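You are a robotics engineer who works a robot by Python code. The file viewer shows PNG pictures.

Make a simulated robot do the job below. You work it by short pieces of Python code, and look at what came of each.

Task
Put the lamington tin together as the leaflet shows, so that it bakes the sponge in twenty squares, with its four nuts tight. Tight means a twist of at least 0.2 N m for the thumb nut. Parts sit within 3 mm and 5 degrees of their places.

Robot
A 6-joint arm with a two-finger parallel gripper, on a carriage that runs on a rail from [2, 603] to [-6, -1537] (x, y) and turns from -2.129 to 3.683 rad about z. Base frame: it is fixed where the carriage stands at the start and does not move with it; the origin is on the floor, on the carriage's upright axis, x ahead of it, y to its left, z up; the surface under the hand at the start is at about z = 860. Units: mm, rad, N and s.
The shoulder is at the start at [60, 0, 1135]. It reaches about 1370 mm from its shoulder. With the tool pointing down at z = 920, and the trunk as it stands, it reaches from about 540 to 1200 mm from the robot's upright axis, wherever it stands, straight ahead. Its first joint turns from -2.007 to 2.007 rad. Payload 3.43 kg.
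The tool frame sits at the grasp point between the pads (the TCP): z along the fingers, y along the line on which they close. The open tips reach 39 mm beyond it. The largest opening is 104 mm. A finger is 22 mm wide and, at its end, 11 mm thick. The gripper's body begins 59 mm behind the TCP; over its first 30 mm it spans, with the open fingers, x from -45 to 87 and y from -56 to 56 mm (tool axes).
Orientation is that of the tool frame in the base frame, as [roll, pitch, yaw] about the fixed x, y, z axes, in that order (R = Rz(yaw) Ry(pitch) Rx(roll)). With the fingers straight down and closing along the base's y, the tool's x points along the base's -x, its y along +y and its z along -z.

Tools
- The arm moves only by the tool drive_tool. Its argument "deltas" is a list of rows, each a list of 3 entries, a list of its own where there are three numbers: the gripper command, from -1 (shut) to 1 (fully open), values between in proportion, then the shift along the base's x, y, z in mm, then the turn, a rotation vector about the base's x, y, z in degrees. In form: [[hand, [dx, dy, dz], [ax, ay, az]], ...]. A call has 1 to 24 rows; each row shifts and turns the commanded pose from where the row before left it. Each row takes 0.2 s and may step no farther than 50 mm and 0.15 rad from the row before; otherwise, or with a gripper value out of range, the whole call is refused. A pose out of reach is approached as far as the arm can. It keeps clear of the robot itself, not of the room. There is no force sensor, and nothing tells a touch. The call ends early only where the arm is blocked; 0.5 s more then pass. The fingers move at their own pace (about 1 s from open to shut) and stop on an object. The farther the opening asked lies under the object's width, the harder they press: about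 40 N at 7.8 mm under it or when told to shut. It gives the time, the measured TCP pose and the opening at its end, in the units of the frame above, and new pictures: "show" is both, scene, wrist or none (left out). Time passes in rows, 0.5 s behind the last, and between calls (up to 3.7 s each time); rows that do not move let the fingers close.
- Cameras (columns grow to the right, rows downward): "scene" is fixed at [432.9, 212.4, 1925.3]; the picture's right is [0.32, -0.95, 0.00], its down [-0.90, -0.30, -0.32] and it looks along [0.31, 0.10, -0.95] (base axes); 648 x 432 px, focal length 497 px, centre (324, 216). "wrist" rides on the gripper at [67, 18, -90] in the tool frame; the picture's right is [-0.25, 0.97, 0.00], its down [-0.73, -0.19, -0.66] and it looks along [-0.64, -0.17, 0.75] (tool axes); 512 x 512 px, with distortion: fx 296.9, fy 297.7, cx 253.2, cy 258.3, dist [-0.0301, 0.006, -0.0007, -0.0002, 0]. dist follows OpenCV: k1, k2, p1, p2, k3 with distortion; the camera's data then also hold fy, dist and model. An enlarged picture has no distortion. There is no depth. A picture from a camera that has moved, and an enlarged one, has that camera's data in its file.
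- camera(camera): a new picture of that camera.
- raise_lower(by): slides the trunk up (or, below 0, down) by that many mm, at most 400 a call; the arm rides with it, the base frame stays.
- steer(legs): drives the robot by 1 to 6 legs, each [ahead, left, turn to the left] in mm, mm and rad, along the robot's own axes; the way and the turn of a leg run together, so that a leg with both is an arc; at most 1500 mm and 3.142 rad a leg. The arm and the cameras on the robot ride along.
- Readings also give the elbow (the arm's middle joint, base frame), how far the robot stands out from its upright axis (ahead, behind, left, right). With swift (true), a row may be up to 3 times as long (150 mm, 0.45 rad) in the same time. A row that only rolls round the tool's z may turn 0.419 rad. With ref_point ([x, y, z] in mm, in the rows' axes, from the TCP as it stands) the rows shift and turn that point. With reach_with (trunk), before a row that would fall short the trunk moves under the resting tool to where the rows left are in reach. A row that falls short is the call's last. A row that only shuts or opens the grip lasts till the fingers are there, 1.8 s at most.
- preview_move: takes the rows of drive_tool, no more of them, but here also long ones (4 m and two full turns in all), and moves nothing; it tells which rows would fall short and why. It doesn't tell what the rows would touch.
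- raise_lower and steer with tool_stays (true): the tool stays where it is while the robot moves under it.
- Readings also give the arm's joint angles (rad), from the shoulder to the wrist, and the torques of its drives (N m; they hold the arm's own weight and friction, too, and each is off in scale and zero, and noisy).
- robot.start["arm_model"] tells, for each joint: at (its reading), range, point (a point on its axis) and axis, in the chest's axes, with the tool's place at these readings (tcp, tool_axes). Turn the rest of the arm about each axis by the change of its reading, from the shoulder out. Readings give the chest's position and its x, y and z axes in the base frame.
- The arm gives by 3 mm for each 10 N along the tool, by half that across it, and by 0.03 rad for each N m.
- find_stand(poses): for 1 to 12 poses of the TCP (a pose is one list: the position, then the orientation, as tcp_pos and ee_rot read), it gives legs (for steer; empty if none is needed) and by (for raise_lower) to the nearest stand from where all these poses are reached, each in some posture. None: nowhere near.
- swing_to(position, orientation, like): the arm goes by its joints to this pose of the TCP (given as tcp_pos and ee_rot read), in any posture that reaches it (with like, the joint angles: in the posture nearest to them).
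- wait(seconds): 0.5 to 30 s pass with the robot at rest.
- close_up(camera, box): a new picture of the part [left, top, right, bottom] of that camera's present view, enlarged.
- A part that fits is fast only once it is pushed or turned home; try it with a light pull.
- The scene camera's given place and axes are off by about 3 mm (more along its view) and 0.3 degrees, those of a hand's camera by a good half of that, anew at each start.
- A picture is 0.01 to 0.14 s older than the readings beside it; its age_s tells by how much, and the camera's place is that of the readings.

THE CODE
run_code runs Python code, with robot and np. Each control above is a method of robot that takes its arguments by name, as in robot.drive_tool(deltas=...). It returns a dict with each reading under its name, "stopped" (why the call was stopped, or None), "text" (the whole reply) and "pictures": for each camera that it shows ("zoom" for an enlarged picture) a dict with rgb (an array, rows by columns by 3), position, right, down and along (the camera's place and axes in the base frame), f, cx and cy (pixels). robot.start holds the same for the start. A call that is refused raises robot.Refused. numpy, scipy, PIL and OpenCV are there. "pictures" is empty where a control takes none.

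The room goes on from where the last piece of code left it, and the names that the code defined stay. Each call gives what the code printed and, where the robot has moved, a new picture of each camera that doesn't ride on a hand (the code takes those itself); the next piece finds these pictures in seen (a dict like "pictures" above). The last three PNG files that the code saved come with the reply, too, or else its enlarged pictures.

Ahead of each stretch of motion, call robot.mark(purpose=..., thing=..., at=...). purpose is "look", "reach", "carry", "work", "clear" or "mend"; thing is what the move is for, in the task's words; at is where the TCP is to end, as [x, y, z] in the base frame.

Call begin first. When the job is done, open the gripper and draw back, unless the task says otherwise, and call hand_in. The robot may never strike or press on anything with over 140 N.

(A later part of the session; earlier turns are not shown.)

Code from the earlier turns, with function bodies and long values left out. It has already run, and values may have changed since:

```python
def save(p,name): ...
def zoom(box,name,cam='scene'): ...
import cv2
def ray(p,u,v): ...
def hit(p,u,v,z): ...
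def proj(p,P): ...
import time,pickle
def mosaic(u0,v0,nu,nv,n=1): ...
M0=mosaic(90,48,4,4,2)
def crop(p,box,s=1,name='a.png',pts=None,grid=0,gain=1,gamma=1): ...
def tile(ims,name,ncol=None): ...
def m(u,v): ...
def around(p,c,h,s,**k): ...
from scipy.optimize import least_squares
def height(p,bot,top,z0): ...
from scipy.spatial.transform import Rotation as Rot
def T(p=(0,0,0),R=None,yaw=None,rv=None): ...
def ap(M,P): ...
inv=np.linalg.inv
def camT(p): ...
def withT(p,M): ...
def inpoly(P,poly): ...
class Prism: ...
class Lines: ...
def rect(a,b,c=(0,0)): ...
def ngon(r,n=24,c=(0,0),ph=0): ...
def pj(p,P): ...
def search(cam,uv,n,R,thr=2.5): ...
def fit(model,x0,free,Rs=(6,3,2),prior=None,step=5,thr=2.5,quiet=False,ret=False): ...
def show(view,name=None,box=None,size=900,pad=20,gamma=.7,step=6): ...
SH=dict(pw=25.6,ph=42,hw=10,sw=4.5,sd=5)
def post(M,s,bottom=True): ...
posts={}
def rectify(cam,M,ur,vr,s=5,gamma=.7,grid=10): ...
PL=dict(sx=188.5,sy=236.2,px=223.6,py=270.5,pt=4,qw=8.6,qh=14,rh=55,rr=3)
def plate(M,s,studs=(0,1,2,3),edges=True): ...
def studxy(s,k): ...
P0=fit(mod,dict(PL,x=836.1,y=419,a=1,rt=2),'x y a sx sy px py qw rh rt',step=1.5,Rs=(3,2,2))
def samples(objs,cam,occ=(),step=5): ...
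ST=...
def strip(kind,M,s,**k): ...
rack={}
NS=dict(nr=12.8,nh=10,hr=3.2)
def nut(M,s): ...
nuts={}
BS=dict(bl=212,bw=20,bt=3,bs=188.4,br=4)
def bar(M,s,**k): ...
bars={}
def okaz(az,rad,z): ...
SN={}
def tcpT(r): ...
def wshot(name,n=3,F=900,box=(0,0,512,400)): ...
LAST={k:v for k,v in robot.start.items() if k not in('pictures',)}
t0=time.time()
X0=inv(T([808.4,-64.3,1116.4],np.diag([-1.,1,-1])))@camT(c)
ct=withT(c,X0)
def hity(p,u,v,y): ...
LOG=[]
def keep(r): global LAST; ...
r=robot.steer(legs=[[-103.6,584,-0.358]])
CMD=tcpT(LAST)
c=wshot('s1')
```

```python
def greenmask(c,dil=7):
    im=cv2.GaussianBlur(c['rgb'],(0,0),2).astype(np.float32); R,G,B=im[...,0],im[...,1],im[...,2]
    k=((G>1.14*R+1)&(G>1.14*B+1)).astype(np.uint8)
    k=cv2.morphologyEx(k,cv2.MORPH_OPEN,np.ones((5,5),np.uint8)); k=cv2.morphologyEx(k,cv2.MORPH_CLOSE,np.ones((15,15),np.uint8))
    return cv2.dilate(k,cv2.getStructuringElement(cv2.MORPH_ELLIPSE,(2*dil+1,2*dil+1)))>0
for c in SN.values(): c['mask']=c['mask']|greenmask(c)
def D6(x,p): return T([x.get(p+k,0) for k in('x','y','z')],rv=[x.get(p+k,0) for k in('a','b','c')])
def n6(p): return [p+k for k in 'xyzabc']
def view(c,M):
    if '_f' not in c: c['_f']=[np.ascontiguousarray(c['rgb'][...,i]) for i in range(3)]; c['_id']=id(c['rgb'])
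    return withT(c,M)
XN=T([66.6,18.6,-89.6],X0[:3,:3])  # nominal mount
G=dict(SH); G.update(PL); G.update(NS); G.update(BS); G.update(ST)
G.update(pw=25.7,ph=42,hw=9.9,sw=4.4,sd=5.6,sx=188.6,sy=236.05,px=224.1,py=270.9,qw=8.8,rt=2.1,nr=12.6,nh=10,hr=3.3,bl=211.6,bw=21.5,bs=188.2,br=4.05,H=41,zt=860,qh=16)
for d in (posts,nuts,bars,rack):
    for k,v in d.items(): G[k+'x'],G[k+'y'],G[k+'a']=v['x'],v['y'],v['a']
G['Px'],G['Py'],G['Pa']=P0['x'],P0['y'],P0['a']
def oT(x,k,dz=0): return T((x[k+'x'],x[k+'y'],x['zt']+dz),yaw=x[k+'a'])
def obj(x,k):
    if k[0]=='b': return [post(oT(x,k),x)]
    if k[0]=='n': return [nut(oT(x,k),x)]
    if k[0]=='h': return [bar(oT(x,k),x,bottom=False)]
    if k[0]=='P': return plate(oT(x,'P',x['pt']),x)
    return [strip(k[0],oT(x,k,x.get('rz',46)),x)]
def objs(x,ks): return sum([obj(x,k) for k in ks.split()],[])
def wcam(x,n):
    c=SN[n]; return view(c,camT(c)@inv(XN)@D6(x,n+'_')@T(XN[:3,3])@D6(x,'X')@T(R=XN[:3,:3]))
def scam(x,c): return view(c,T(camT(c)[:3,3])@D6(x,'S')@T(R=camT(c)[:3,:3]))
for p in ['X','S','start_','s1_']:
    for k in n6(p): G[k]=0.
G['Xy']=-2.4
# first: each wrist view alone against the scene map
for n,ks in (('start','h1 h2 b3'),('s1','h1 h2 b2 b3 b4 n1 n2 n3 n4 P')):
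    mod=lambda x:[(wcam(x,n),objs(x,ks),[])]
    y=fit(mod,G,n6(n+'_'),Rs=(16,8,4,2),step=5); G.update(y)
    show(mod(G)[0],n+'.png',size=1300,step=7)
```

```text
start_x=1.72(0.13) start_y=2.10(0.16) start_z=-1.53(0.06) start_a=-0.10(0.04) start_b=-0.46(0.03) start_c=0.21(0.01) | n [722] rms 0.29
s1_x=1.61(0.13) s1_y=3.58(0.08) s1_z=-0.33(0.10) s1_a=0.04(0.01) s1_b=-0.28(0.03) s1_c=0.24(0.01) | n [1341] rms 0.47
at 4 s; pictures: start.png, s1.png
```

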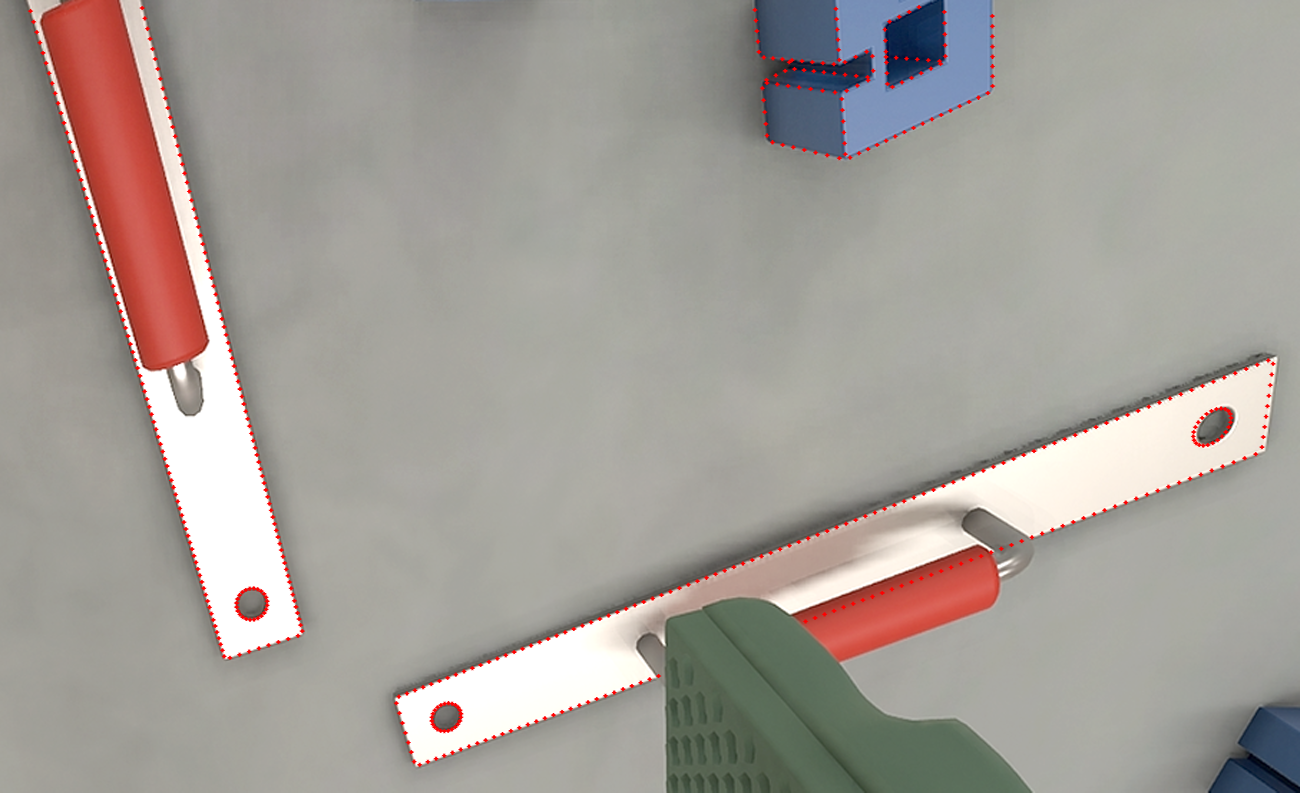

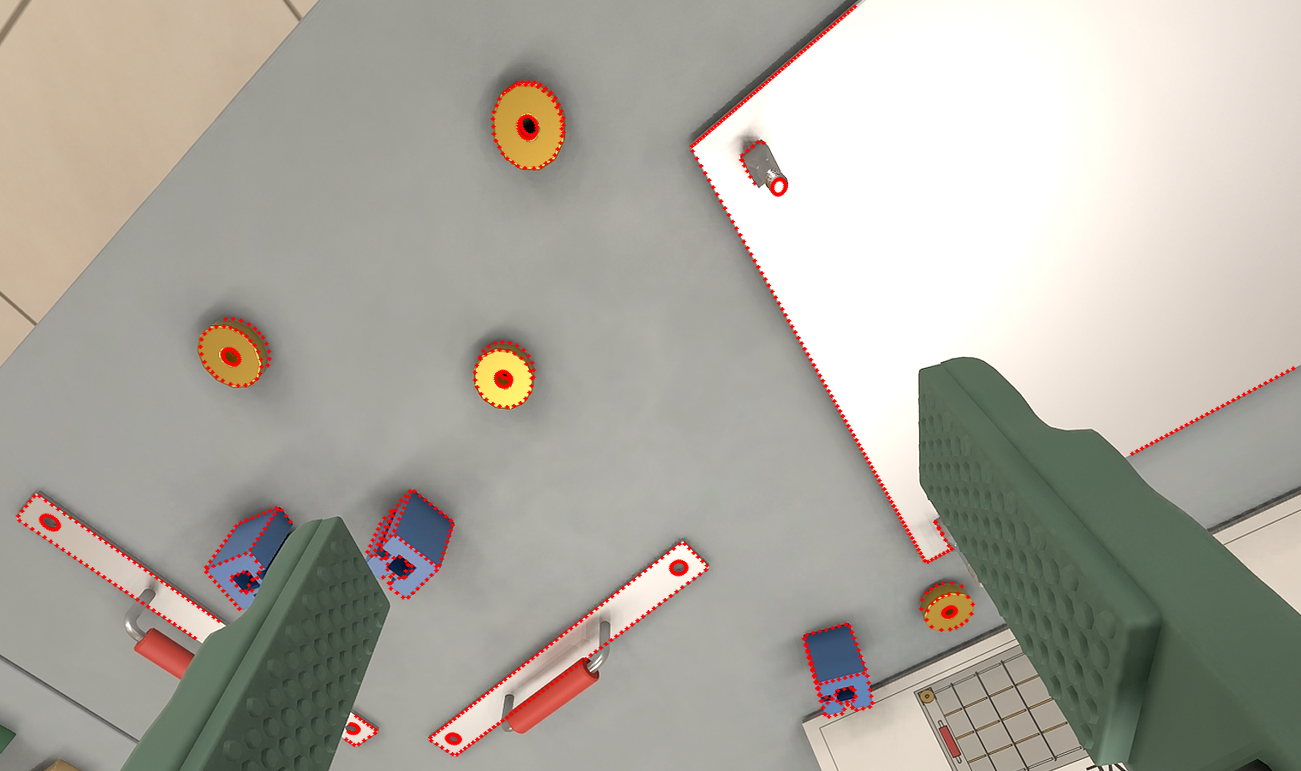

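```python
DOWN=np.diag([-1.,1,-1])
def pose(p,psi): return T(p,Rot.from_euler('z',psi,degrees=True).as_matrix()@DOWN)
def yawof(M): R=M[:3,:3]@DOWN; return np.degrees(np.arctan2(R[1,0],R[0,0]))
def tilt(M): z=-M[:3,2]; return np.degrees([-z[1],z[0]])
def desc(M): return f'{M[:3,3].round(2)} yaw {yawof(M):.2f} tilt {tilt(M).round(2)}'
def gcmd(mm): return float(np.clip(2*mm/104-1,-1,1))
GR=1.0
def plan(goal,via=(),v=42,w=7.5,rnd=25,rs=(0,1),start=None,acc=16,rotv=None):
    """smooth path from CMD through via points to goal; rotation runs over the fraction rs of the way"""
    A=CMD if start is None else start
    P=np.array([A[:3,3]]+[np.array(q,float) for q in via]+[goal[:3,3]])
    pts=[P[0]]
    for a,b,c in zip(P[:-2],P[1:-1],P[2:]):
        la,lc=np.linalg.norm(b-a),np.linalg.norm(c-b); ra,rc=min(rnd,la*.5),min(rnd*2,lc*.5)
        if lc<la: ra,rc=min(rnd*2,la*.5),min(rnd,lc*.5)
        p0,p2=b+(a-b)/la*ra,b+(c-b)/lc*rc
        pts+=[(1-t)**2*p0+2*t*(1-t)*b+t*t*p2 for t in np.linspace(0,1,15)]
    pts=np.array(pts+[P[-1]]); s=np.r_[0,np.cumsum(np.linalg.norm(np.diff(pts,axis=0),axis=1)+1e-9)]; L=s[-1]
    rv=Rot.from_matrix(goal[:3,:3]@A[:3,:3].T).as_rotvec() if rotv is None else np.radians(rotv); ang=np.degrees(np.linalg.norm(rv))
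    n=1
    while True:
        k=np.arange(n); ramp=max(v/acc,1); sp=np.minimum(np.minimum(k+.7,n-k-.3)/ramp,1); f=np.r_[0,np.cumsum(sp)]/sp.sum()
        g=np.clip((f-rs[0])/(rs[1]-rs[0]),0,1)
        if (np.diff(f).max()*L<=min(v,sp.max()*v*1.3) and np.diff(g).max()*ang<=w) or n>200: break
        n+=1
    Q=np.stack([np.interp(f*L,s,pts[:,i]) for i in range(3)],1)
    return [(np.diff(Q,axis=0)[i],np.degrees(rv)*np.diff(g)[i]) for i in range(n)]
def drive(steps,grips,quiet=False,**k):
    global CMD,GR
    if np.isscalar(grips): grips=[grips]*len(steps)
    rows=[[float(g),[float(a) for a in d],[float(a) for a in r]] for g,(d,r) in zip(grips,steps)]
    for i in range(0,len(rows),24):
        r=robot.drive_tool(deltas=rows[i:i+24],**k)
        for g,d,a in rows[i:i+24]:
            CMD=T(CMD[:3,3]+d,Rot.from_rotvec(np.radians(a)).as_matrix()@CMD[:3,:3]); GR=g
        keep(r)
        if r['stopped'] or 'short' in r['text']: print('STOPPED',r['text']); CMD=tcpT(LAST); return False
    if not quiet: stat()
    return True
def stat():
    M=tcpT(LAST); print('t',LAST['t'],'cmd',desc(CMD),'| meas-cmd',(M[:3,3]-CMD[:3,3]).round(2),np.degrees(Rot.from_matrix(M[:3,:3]@CMD[:3,:3].T).as_rotvec()).round(2),'gap',LAST['finger_gap'],'tq',LAST['joint torques'],'q7',LAST['joint angles'][6])
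def go(goal,via=(),grip=None,gat=0,**k):
    st=plan(goal,via,**k); g=GR if grip is None else gcmd(grip)
    return drive(st,[GR if i<gat else g for i in range(len(st))])
def grip(mm): return drive([(np.zeros(3),np.zeros(3))],gcmd(mm))
def shot(name,**k):
    c=wshot(name,**k); c['mask']=c['mask']|greenmask(c)
    for q in n6(name+'_'): G[q]=0.
    return c
CMD=pose(CMD[:3,3],yawof(CMD))
robot.mark(purpose='reach',thing='corner post',at=[637.5,346,919])
go(pose([637.5,346,965],-2),grip=50)
c=shot('b1h'); crop(c,[0,0,1570,1227],.8,'a.png'); print(inv(tcpT(LAST))@camT(c)); print(LAST['text'])
```

```text
t 5.7 cmd [637.5 346.  965. ] yaw -2.00 tilt [ 0. -0.] | meas-cmd [-0.7  0.6 -0.2] [-0.03  0.    0.13] gap 50.6 tq [-1.86, -42.95, 0.81, -5.02, 0.32, 0.55, 0.01] q7 -0.319
[[ -0.253  -0.728  -0.637  67.329]
 [  0.967  -0.189  -0.168  18.162]
 [  0.002  -0.659   0.752 -90.211]
 [  0.      0.      0.      1.   ]]
t: 5.7
tcp_pos: [636.8, 346.6, 964.8]
ee_rot: [-3.141, 0.0, 3.109]
finger_gap: 50.6
joint angles: [0.0, 0.719, 0.0, 2.239, -0.009, 0.182, -0.319]
joint torques: [-1.86, -42.95, 0.81, -5.02, 0.32, 0.55, 0.01]
elbow: [516.8, 391.8, 1623.6]
joints allow a turn about the tool's z of: [3.316, -2.618]
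trunk travel left (down, up): [-750.0, 240.0]
robot x, y, heading: [2.5, 589.6, -0.359]
stands out: [948.0, 279.0, 403.0, 2252.0]
chest position: [0.9, 586.7, 1134.9]
chest axes: [[0.9358, -0.3525, 0.0001], [0.3525, 0.9358, 0.0001], [-0.0002, 0.0, 1.0]]
at 6 s; pictures: scene, a.png
```

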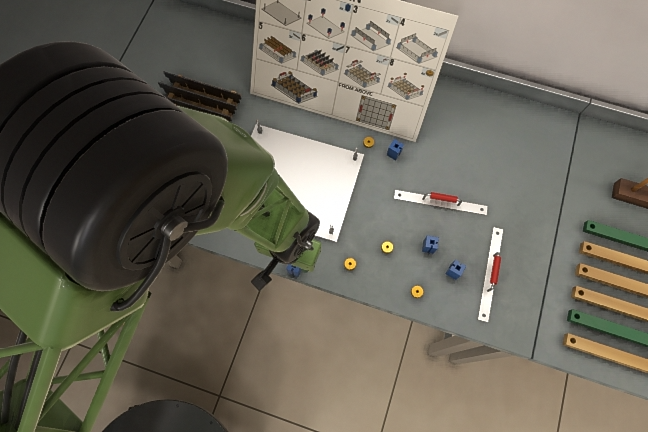

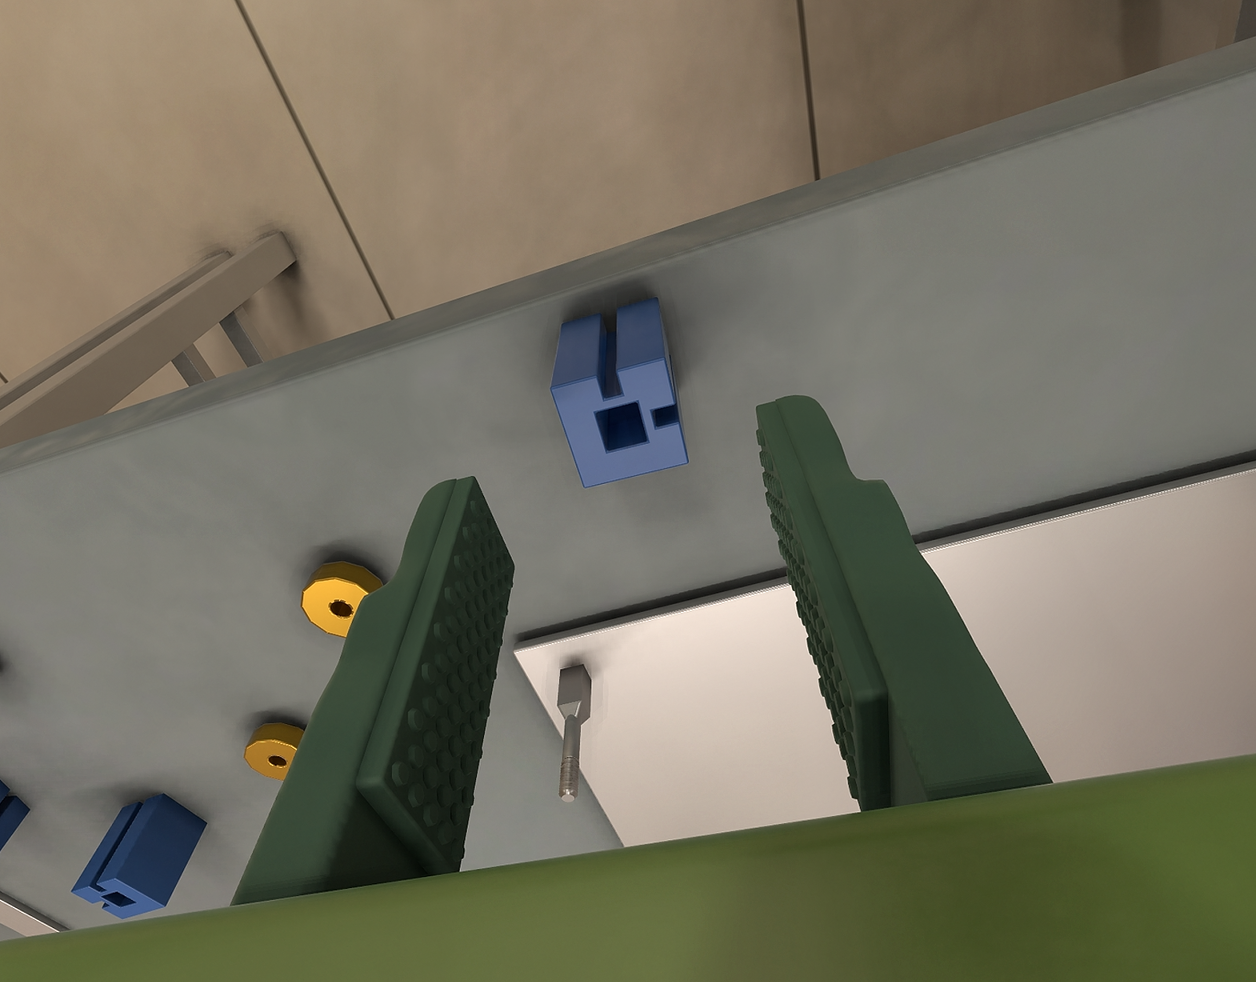

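```python
a,b=SN['s1'],SN['b1h']
tile([around(a,q,50,4,grid=20,gamma=.6) for q in [(440,620),(1145,440),(255,945),(1385,730)]]+[around(b,q,50,4,grid=20,gamma=.6) for q in [(580,610),(965,510),(460,985),(1090,875)]],'a.png',4)
mod=lambda x:[(wcam(x,'b1h'),objs(x,'b1 b3 n2 n3 P'),[])]
G.update(fit(mod,G,n6('b1h_'),Rs=(16,8,4,2)));
zoom([200,250,290,340],'b.png','wrist');
```

```text
b1h_x=1.29(0.07) b1h_y=3.05(0.04) b1h_z=-6.75(0.26) b1h_a=-0.52(0.02) b1h_b=1.30(0.06) b1h_c=-0.23(0.02) | n [707] rms 0.49
at 6 s; pictures: a.png, b.png
```

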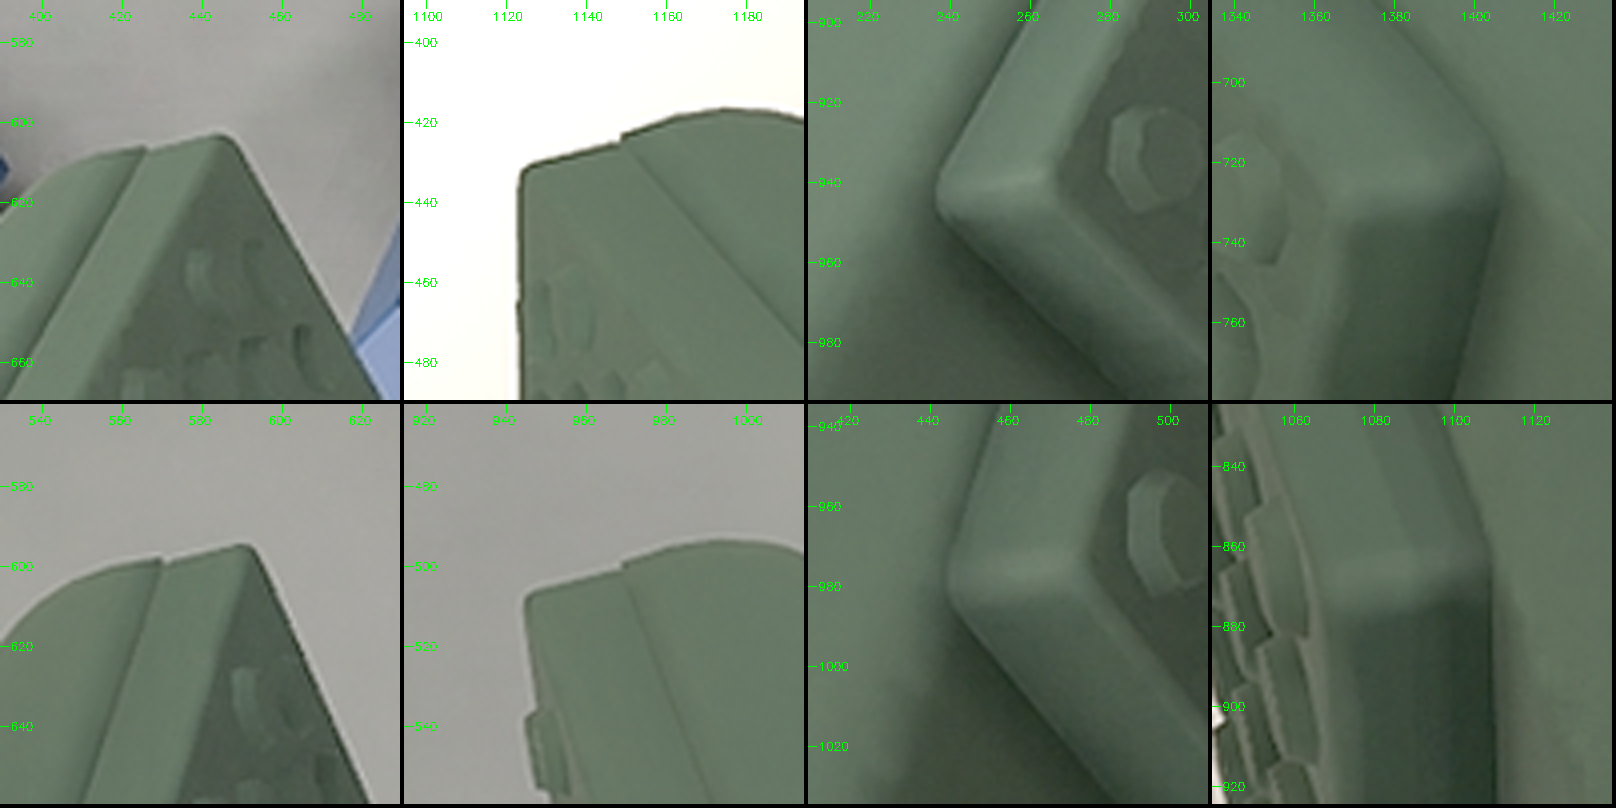

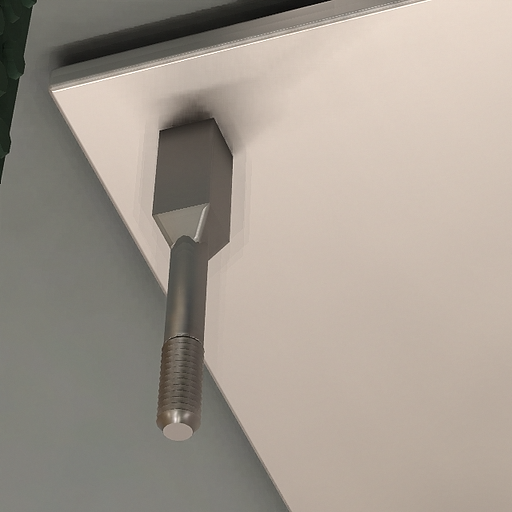

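```python
ct=withT(SN['s1'],XN)
def rf(v):
    cy,fx,fy,fz=v; r=[]
    for g,sg,q in ((104.1,-1,(426.3,606)),(50.6,-1,(570,598)),(104.1,1,(1148.5,423)),(50.6,1,(969,499))):
        r+=list(pj(ct,[fx,sg*(g/2+fy)-cy,fz])[0]-q)
    return r
s=least_squares(rf,[0,11,4,39]); print(s.x,s.fun)
VIEWS={'start':'h1 h2 b3','s1':'h1 h2 b2 b3 b4 n1 n2 n3 n4 P','b1h':'b1 b3 n2 n3 P'}
def pri(views):
    p={}
    for n in views:
        for k in 'xyz': p[n+'_'+k]=.4/4
        for k in 'abc': p[n+'_'+k]=.07/4
    for k in 'xyz': p['X'+k]=1.7/4; p['S'+k]=3/4
    for k in 'abc': p['X'+k]=.17/4; p['S'+k]=.3/4
    p['Xy']=.2/4
    return p
for n in VIEWS:
    for k in n6(n+'_'): G[k]=0.
G['Xy']=s.x[0]
G0=dict(G)
allobj='h1 h2 b1 b2 b3 b4 n1 n2 n3 n4 P'
def modall(x): return [(scam(x,M0),objs(x,allobj),[])]+[(wcam(x,n),objs(x,ks),[]) for n,ks in VIEWS.items()]
# coarse: shift only
for n,ks in VIEWS.items():
    mod=lambda x:[(wcam(x,n),objs(x,ks),[])]
    y=fit(mod,G,n6(n+'_'),Rs=(24,12,6,3),prior={n+'_'+k:.1 for k in 'abc'}); G0.update({k:y[k] for k in n6(n+'_')})
show((wcam(G0,'b1h'),objs(G0,VIEWS['b1h']),[]),'a.png',size=1300);
```

```text
[-0.447  5.835  7.668 45.921] [ -1.381  12.66    0.481 -15.272   0.739  16.859   0.034 -14.657]
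start_x=1.27(0.14) start_y=0.28(0.15) start_z=-1.63(0.07) start_a=-0.07(0.03) start_b=-0.36(0.03) start_c=0.22(0.01) | n [727] rms 0.37
s1_x=1.61(0.14) s1_y=1.48(0.10) s1_z=-0.45(0.12) s1_a=0.02(0.02) s1_b=-0.27(0.03) s1_c=0.23(0.01) | n [1354] rms 0.59
b1h_x=0.11(0.06) b1h_y=1.85(0.03) b1h_z=-1.44(0.21) b1h_a=-0.05(0.02) b1h_b=0.32(0.05) b1h_c=0.18(0.01) | n [870] rms 0.63
at 6 s; pictures: a.png
```

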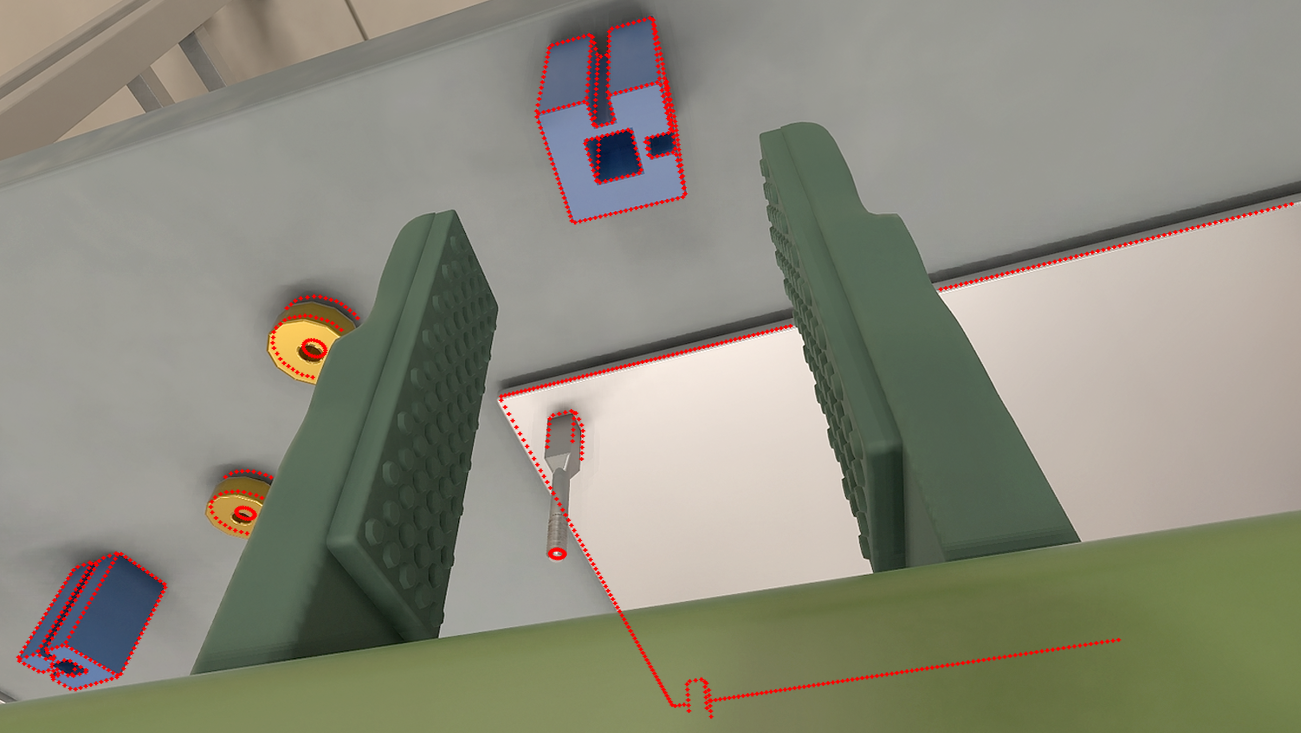

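```python
def rf(v):
    cy,fx,fy,fz1,fz2=v; r=[]
    for g,sg,q,fz in ((104.1,-1,(426.3,606),fz1),(50.6,-1,(570,598),fz2),(104.1,1,(1148.5,423),fz1),(50.6,1,(969,499),fz2)):
        r+=list(pj(ct,[fx,sg*(g/2+fy)-cy,fz])[0]-q)
    return r
s=least_squares(rf,[0,11,4,39,45]); print(s.x,s.fun)
def bodymask(c):
    H,W=c['rgb'].shape[:2]; U,V=np.meshgrid((np.arange(W)-c['cx'])/c['f'],(np.arange(H)-c['cy'])/c['f'])
    a=SN['start']; u=U*a['f']+a['cx']; v=V*a['f']+a['cy']
    return v>1172+(943-1172)*u/1570-10
for c in SN.values(): c['mask']=c['mask']|bodymask(c)
def shot(name,**k):
    c=wshot(name,**k); c['mask']=c['mask']|greenmask(c)|bodymask(c)
    for q in n6(name+'_'): G[q]=0.
    return c
def fit(model,x0,free,Rs=(6,3,2),prior=None,step=5,thr=2.5,quiet=False,ret=False,it=6):
    """Gauss-Newton with IRLS. prior: name -> sigma or (mean,sigma); image residuals count as 1/4 weight"""
    x=dict(x0); free=free.split() if isinstance(free,str) else list(free); prior={k:(v if isinstance(v,tuple) else (x0[k],v)) for k,v in (prior or {}).items() if k in free}
    for R in Rs:
        obs=[]
        for cam,ob,occ in model(x):
            I,F,uv,n=samples(ob,cam,occ,step); off,ok,g=search(cam,uv,n,R,thr) if len(I) else (np.zeros(0),np.zeros(0,bool),np.zeros(0))
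            obs.append((I[ok],F[ok],(uv+n*off[:,None])[ok],n[ok],np.sqrt(np.minimum(g[ok]/10,1))*cam.get('wt',1)))
        def res(y):
            r=[]
            for (cam,ob,occ),(I,F,q,n,w) in zip(model(y),obs):
                if not len(I): continue
                S=np.concatenate([o.segs() for o in ob]); P=S[I,0]+(S[I,1]-S[I,0])*F[:,None]
                r.append(((pj(cam,P)-q)*n).sum(1))
            return np.concatenate(r)
        w0=np.concatenate([o[4] for o in obs]); r0=res(x); J=np.zeros((len(r0),len(free)))
        for j,k in enumerate(free):
            y=dict(x); y[k]+=1e-3; J[:,j]=(res(y)-r0)/1e-3
        Jp=np.zeros((len(prior),len(free))); rp=np.zeros(len(prior))
        for i,(k,(mu,sg)) in enumerate(prior.items()): Jp[i,free.index(k)]=1/sg; rp[i]=(x[k]-mu)/sg
        d=np.zeros(len(free)); c=max(R/4,.5)
        for i in range(15):
            r=r0+J@d; w=w0/np.sqrt(1+(r/(c*(3 if i<2 else 1)))**2)/2
            A=np.r_[J*w[:,None],Jp]; Hs=A.T@A+1e-3*np.eye(len(free)); d=-np.linalg.solve(Hs,A.T@np.r_[r0*w,rp])
        for k,e in zip(free,d): x[k]+=e
    r=r0+J@d; sd=np.sqrt(np.diag(np.linalg.inv(Hs)))
    if not quiet: print(' '.join(f'{k}={x[k]:.2f}({e:.2f})' for k,e in zip(free,sd)),'| n',[len(o[0]) for o in obs],'mad %.2f'%np.median(abs(r)))
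    return (x,obs,sd) if ret else x
def pri(views):
    p={}
    for n in views:
        for k in 'xyz': p[n+'_'+k]=(0,.4)
        for k in 'abc': p[n+'_'+k]=(0,.07)
    for k in 'xyz': p['X'+k]=(0,1.7); p['S'+k]=(0,3)
    for k in 'abc': p['X'+k]=(0,.17); p['S'+k]=(0,.3)
    p['zt']=(860,3)
    return p
free=n6('X')+n6('S')+sum([n6(n+'_') for n in VIEWS],[])+[k+q for k in allobj.split() for q in 'xya']+'zt pw ph hw sw sd pt sx sy px py qw rh nr nh hr bt bl bw bs br'.split()
t0=time.time(); G1=fit(modall,G0,free,Rs=(8,6,4,3,2),prior=pri(VIEWS)); print(time.time()-t0)
show((wcam(G1,'b1h'),objs(G1,VIEWS['b1h']),[]),'a.png',size=1300);
```

```text
[-1.975 10.92   4.136 39.641 29.751] [-0.297 -1.358 -0.233 -0.801  0.328  1.186  0.149  0.74 ]
Xx=-0.19(1.11) Xy=-1.97(1.11) Xz=-0.63(1.34) Xa=-0.14(0.05) Xb=-0.18(0.06) Xc=0.10(0.08) Sx=1.47(1.54) Sy=-0.11(1.48) Sz=-2.42(1.61) Sa=-0.13(0.06) Sb=0.00(0.07) Sc=0.04(0.07) start_x=-0.20(0.38) start_y=-0.14(0.38) start_z=0.11(0.32) start_a=0.03(0.06) start_b=-0.04(0.06) start_c=0.02(0.05) s1_x=0.29(0.34) s1_y=-0.18(0.34) s1_z=-0.04(0.28) s1_a=0.04(0.05) s1_b=-0.01(0.05) s1_c=-0.02(0.04) b1h_x=-0.10(0.35) b1h_y=0.20(0.35) b1h_z=-0.11(0.31) b1h_a=-0.09(0.05) b1h_b=0.02(0.06) b1h_c=0.01(0.05) h1x=891.16(1.16) h1y=83.08(1.13) h1a=97.74(0.08) h2x=766.51(1.18) h2y=-60.80(1.15) h2a=3.32(0.08) b1x=639.91(1.14) b1y=344.55(1.14) b1a=87.81(0.23) b2x=975.75(1.17) b2y=217.10(1.13) b2a=-106.05(0.44) b3x=781.03(1.13) b3y=82.35(1.11) b3a=-171.75(0.25) b4x=744.10(1.14) b4y=16.78(1.13) b4a=-13.37(0.44) n1x=981.25(1.19) n1y=281.48(1.15) n1a=4.72(4.46) n2x=749.06(1.12) n2y=168.85(1.11) n2a=2.96(2.98) n3x=687.29(1.12) n3y=234.75(1.12) n3a=7.27(2.21) n4x=675.08(1.14) n4y=81.30(1.13) n4a=12.13(3.56) Px=834.90(1.16) Py=415.26(1.16) Pa=1.14(0.08) zt=860.47(1.42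) pw=25.60(0.06) ph=41.66(0.16) hw=9.91(0.09) sw=4.32(0.09) sd=5.51(0.10) pt=6.22(0.25) sx=187.54(0.32) sy=234.56(0.35) px=222.91(0.31) py=269.41(0.37) qw=8.84(0.15) rh=54.99(0.22) nr=12.51(0.05) nh=12.91(0.20) hr=3.41(0.05) bt=3.43(0.25) bl=211.09(0.31) bw=21.48(0.06) bs=187.70(0.28) br=4.04(0.05) | n [2101, 722, 1332, 944] mad 0.17
6.838717699050903
at 6 s; pictures: a.png
```

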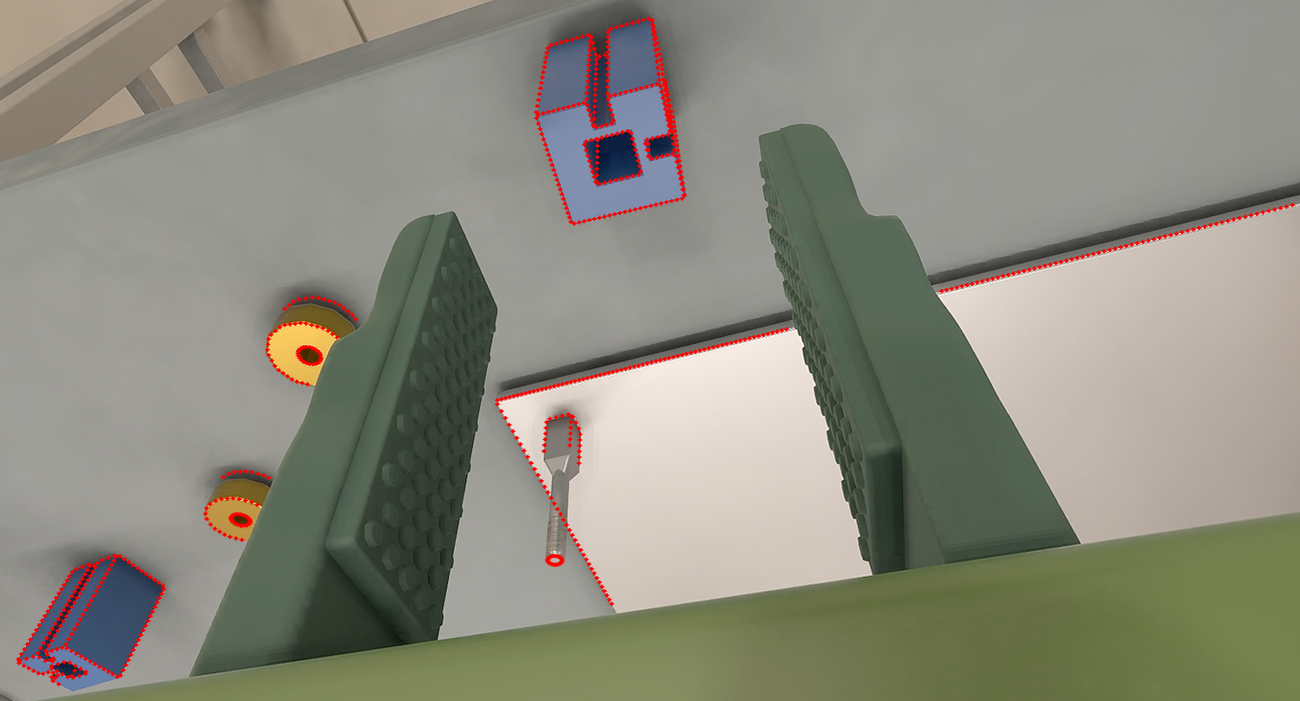

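```python
def nut(M,s): return Prism([ngon(s['nr'],12),ngon(s['hr'],24)],s['nh']-s.get('nt',10),s['nh'],M,vert=False)
G1['nt']=10
def Xmat(x): return T(XN[:3,3])@D6(x,'X')@T(R=XN[:3,:3])
ct=withT(SN['s1'],T(XN[:3,3])@T(rv=[G1['Xa'],G1['Xb'],G1['Xc']])@T(R=XN[:3,:3])); s=least_squares(rf,[0,11,4,39,45]); print(s.x,s.fun)
XP={'Xy':(s.x[0],.15),'Xx':(11-s.x[1],.3),'Xz':(39-s.x[3],.5)}
G1=fit(modall,G1,free+['nt','qh'],Rs=(6,4,3,2),prior={**pri(VIEWS),**XP})
v=(wcam(G1,'b1h'),objs(G1,VIEWS['b1h']),[])
tile([show(v,box=b,size=600) for b in ([70,970,280,1170],[360,680,500,820],[660,350,880,620],[620,780,800,1020])],'a.png',2)
```

```text
[-2.172 10.496  4.16  39.561 29.74 ] [-0.219 -0.298  0.072 -0.227 -0.044  0.256  0.163  0.214]
Xx=0.48(0.29) Xy=-2.19(0.15) Xz=-0.61(0.49) Xa=-0.14(0.05) Xb=-0.19(0.06) Xc=0.10(0.08) Sx=0.90(1.20) Sy=-0.26(1.12) Sz=-2.27(1.13) Sa=-0.14(0.06) Sb=0.01(0.07) Sc=0.05(0.07) start_x=-0.20(0.37) start_y=-0.10(0.37) start_z=0.09(0.32) start_a=0.02(0.06) start_b=-0.04(0.06) start_c=0.01(0.05) s1_x=0.25(0.29) s1_y=-0.26(0.29) s1_z=-0.03(0.28) s1_a=0.04(0.05) s1_b=-0.01(0.05) s1_c=-0.01(0.04) b1h_x=-0.10(0.33) b1h_y=0.26(0.33) b1h_z=-0.09(0.31) b1h_a=-0.09(0.05) b1h_b=0.02(0.06) b1h_c=0.02(0.05) h1x=890.53(0.61) h1y=82.95(0.47) h1a=97.75(0.08) h2x=765.89(0.62) h2y=-60.96(0.49) h2a=3.33(0.08) b1x=639.24(0.45) b1y=344.41(0.36) b1a=87.81(0.23) b2x=975.13(0.65) b2y=216.99(0.50) b2a=-106.04(0.44) b3x=780.40(0.52) b3y=82.20(0.39) b3a=-171.75(0.25) b4x=743.47(0.55) b4y=16.62(0.43) b4a=-13.37(0.44) n1x=980.55(0.67) n1y=281.36(0.53) n1a=4.89(4.02) n2x=748.33(0.49) n2y=168.78(0.36) n2a=3.52(2.98) n3x=686.51(0.45) n3y=234.69(0.34) n3a=7.47(2.17) n4x=674.39(0.51) n4y=81.19(0.39) n4a=12.44(3.34) Px=834.24(0.55) Py=415.15(0.46) Pa=1.15(0.08) zt=860.47(0.69) pw=25.61(0.06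) ph=41.64(0.17) hw=9.91(0.09) sw=4.32(0.09) sd=5.51(0.10) pt=6.20(0.26) sx=187.56(0.32) sy=234.58(0.35) px=222.93(0.31) py=269.44(0.37) qw=8.84(0.15) rh=54.99(0.22) nr=12.60(0.05) nh=13.00(0.23) hr=3.43(0.06) bt=3.43(0.25) bl=211.11(0.31) bw=21.48(0.06) bs=187.72(0.28) br=4.04(0.05) nt=9.41(0.22) qh=16.00(31.62) | n [2098, 722, 1341, 950] mad 0.17
at 6 s; pictures: a.png
```

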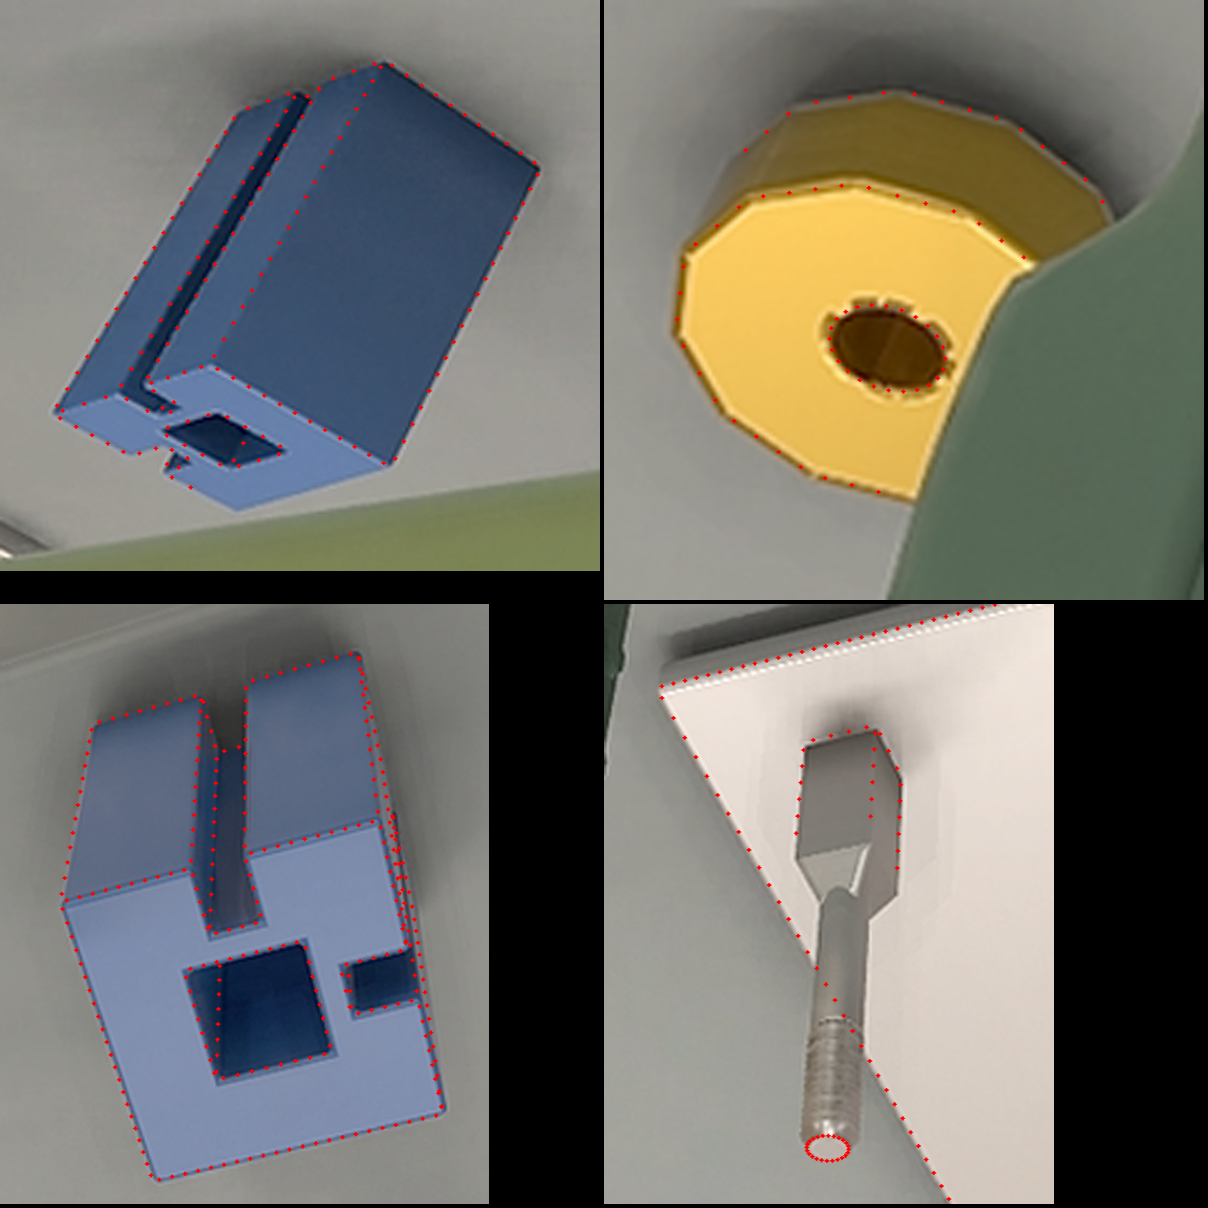

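```python
G=G1
def tcpV(x,n): return camT(wcam(x,n))@inv(Xmat(x))
print(desc(tcpV(G,'b1h')),'|',desc(CMD))
def studW(x,k,dz=0): return ap(oT(x,'P',x['pt']),[*studxy(x,k),dz])
print([studW(G,k) for k in range(4)])
OFF=CMD[:3,3]-tcpV(G,'b1h')[:3,3]; OFFa=yawof(CMD)-yawof(tcpV(G,'b1h')); print(OFF,OFFa)
robot.mark(purpose='reach',thing='corner post',at=[G['b1x'],G['b1y'],905])
go(pose(np.array([G['b1x'],G['b1y'],905])+OFF,G['b1a']-90+OFFa))
grip(17)
c=shot('b1g'); crop(c,[0,0,1570,1227],.8,'a.png')
```

```text
[636.42 346.09 965.77] yaw -1.92 tilt [-0.14 -0.16] | [637.5 346.  965. ] yaw -2.00 tilt [ 0. -0.]
[array([925.648, 534.299, 866.675]), array([930.356, 299.77 , 866.675]), array([738.129, 530.535, 866.675]), array([742.837, 296.005, 866.675])]
[ 1.076 -0.092 -0.775] -0.08280033893173688
t 6.7 cmd [640.32 344.32 904.23] yaw -2.27 tilt [ 0. -0.] | meas-cmd [0.48 1.28 1.07] [-0.09 -0.05 -0.11] gap 50.6 tq [0.32, -46.56, 0.8, -5.59, 0.24, 0.33, 0.09] q7 -0.305
t 7.7 cmd [640.32 344.32 904.23] yaw -2.27 tilt [ 0. -0.] | meas-cmd [0.18 1.18 1.37] [-0.09 -0.05 -0.11] gap 26.0 tq [-2.45, -45.81, 0.41, -3.88, 0.14, 0.26, 0.01] q7 -0.305
at 8 s; pictures: scene, a.png
```

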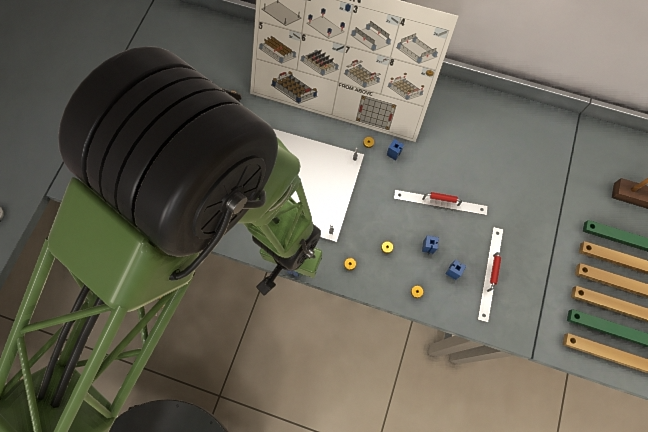

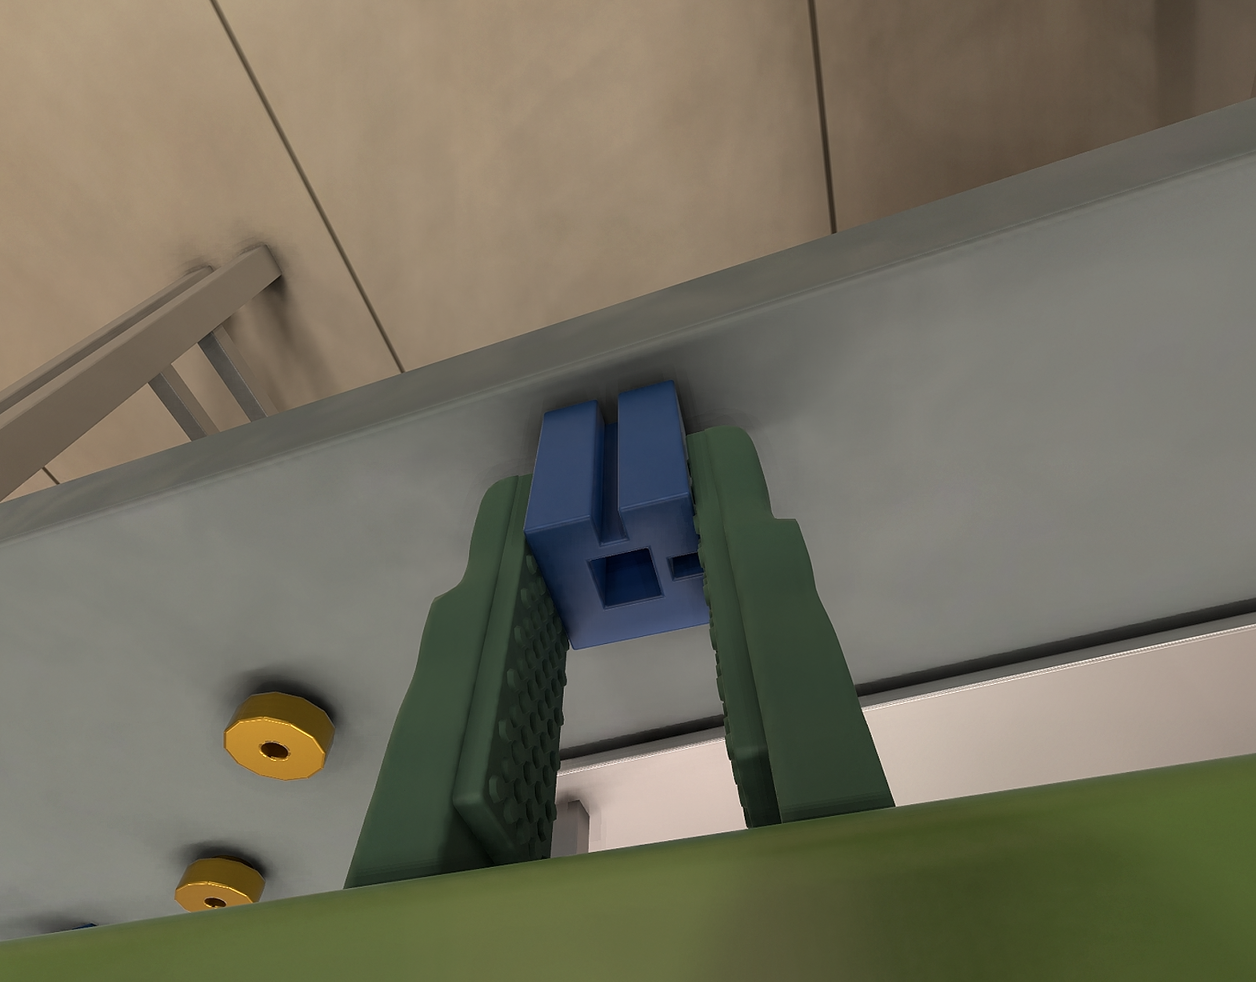

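```python
def tcam(x,n): return view(SN[n],Xmat(x))
def HM(x,H0): return T(H0[:3,3])@D6(x,'H')@T(R=H0[:3,:3])
def fit_held(n,mk,H0,Rs=(14,8,4,2),prior=None,extra='',free=None,**k):
    x=dict(G); x.update({q:0. for q in n6('H')})
    mod=lambda x:[(tcam(x,n),[mk(HM(x,H0),x)],[])]
    x=fit(mod,x,(free or n6('H'))+extra.split(),Rs=Rs,prior=prior or {'Ha':1,'Hb':1,'Hc':1},**k); H=HM(x,H0)
    print(' held',H[:3,3].round(2),'rot',Rot.from_matrix(H[:3,:3]@DOWN).as_euler('xyz',degrees=True).round(2))
    return H,mod(x)[0],x
def localize(n,ks,occ=lambda x:[],Rs=(8,5,3,2),ob=None):
    mod=lambda x:[(wcam(x,n),(ob(x) if ob else objs(x,ks)),occ(x))]
    G.update(fit(mod,G,n6(n+'_'),Rs=Rs,prior=pri([n]))); M=tcpV(G,n); C=SN[n]['cmd']
    print(' tcp',desc(M),'vis-cmd',(M[:3,3]-C[:3,3]).round(2),round(yawof(M)-yawof(C),2))
    return M,mod(G)[0]
M,v=localize('b1g','n2 n3 P',occ=lambda x:obj(x,'b1'))
H,v2,_=fit_held('b1g',post,inv(M)@oT(G,'b1'),extra='ph hw sw sd'); show(v2,'a.png',size=700)
tgt=T(studW(G,1),yaw=G['Pa']+90)@inv(H); print(desc(tgt))
robot.mark(purpose='carry',thing='corner post',at=list(tgt[:3,3]))
hv=pose(tgt[:3,3]+[0,0,68],yawof(tgt))
go(hv,via=[CMD[:3,3]+[0,0,90]],rnd=25)
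c=shot('b1p'); crop(c,[0,0,1570,1227],.8,'b.png');
```

```text
b1g_x=-0.62(0.19) b1g_y=0.20(0.17) b1g_z=-0.50(0.19) b1g_a=-0.08(0.04) b1g_b=-0.03(0.06) b1g_c=0.03(0.05) | n [302] mad 0.20
 tcp [639.24 344.81 904.67] yaw -2.46 tilt [-0.09 -0.21] vis-cmd [-1.08  0.49  0.44] -0.18
Hx=0.35(0.26) Hy=0.41(0.10) Hz=-0.93(0.63) Ha=-0.38(0.13) Hb=0.60(0.22) Hc=0.02(0.21) ph=40.91(0.46) hw=9.94(0.11) sw=4.27(0.08) sd=5.57(0.10) | n [355] mad 0.26
 held [ 0.49  0.07 43.27] rot [ -0.81  -0.46 -90.24]
[930.23 300.04 909.95] yaw 0.91 tilt [-0.45 -0.82]
t 10.4 cmd [930.23 300.04 977.95] yaw 0.91 tilt [ 0. -0.] | meas-cmd [-0.53 -1.54  1.75] [ 0.15  0.17 -0.24] gap 26.0 tq [-1.45, -56.66, 1.44, -13.02, 0.45, 0.35, -0.12] q7 -0.309
at 10 s; pictures: scene, a.png, b.png
```

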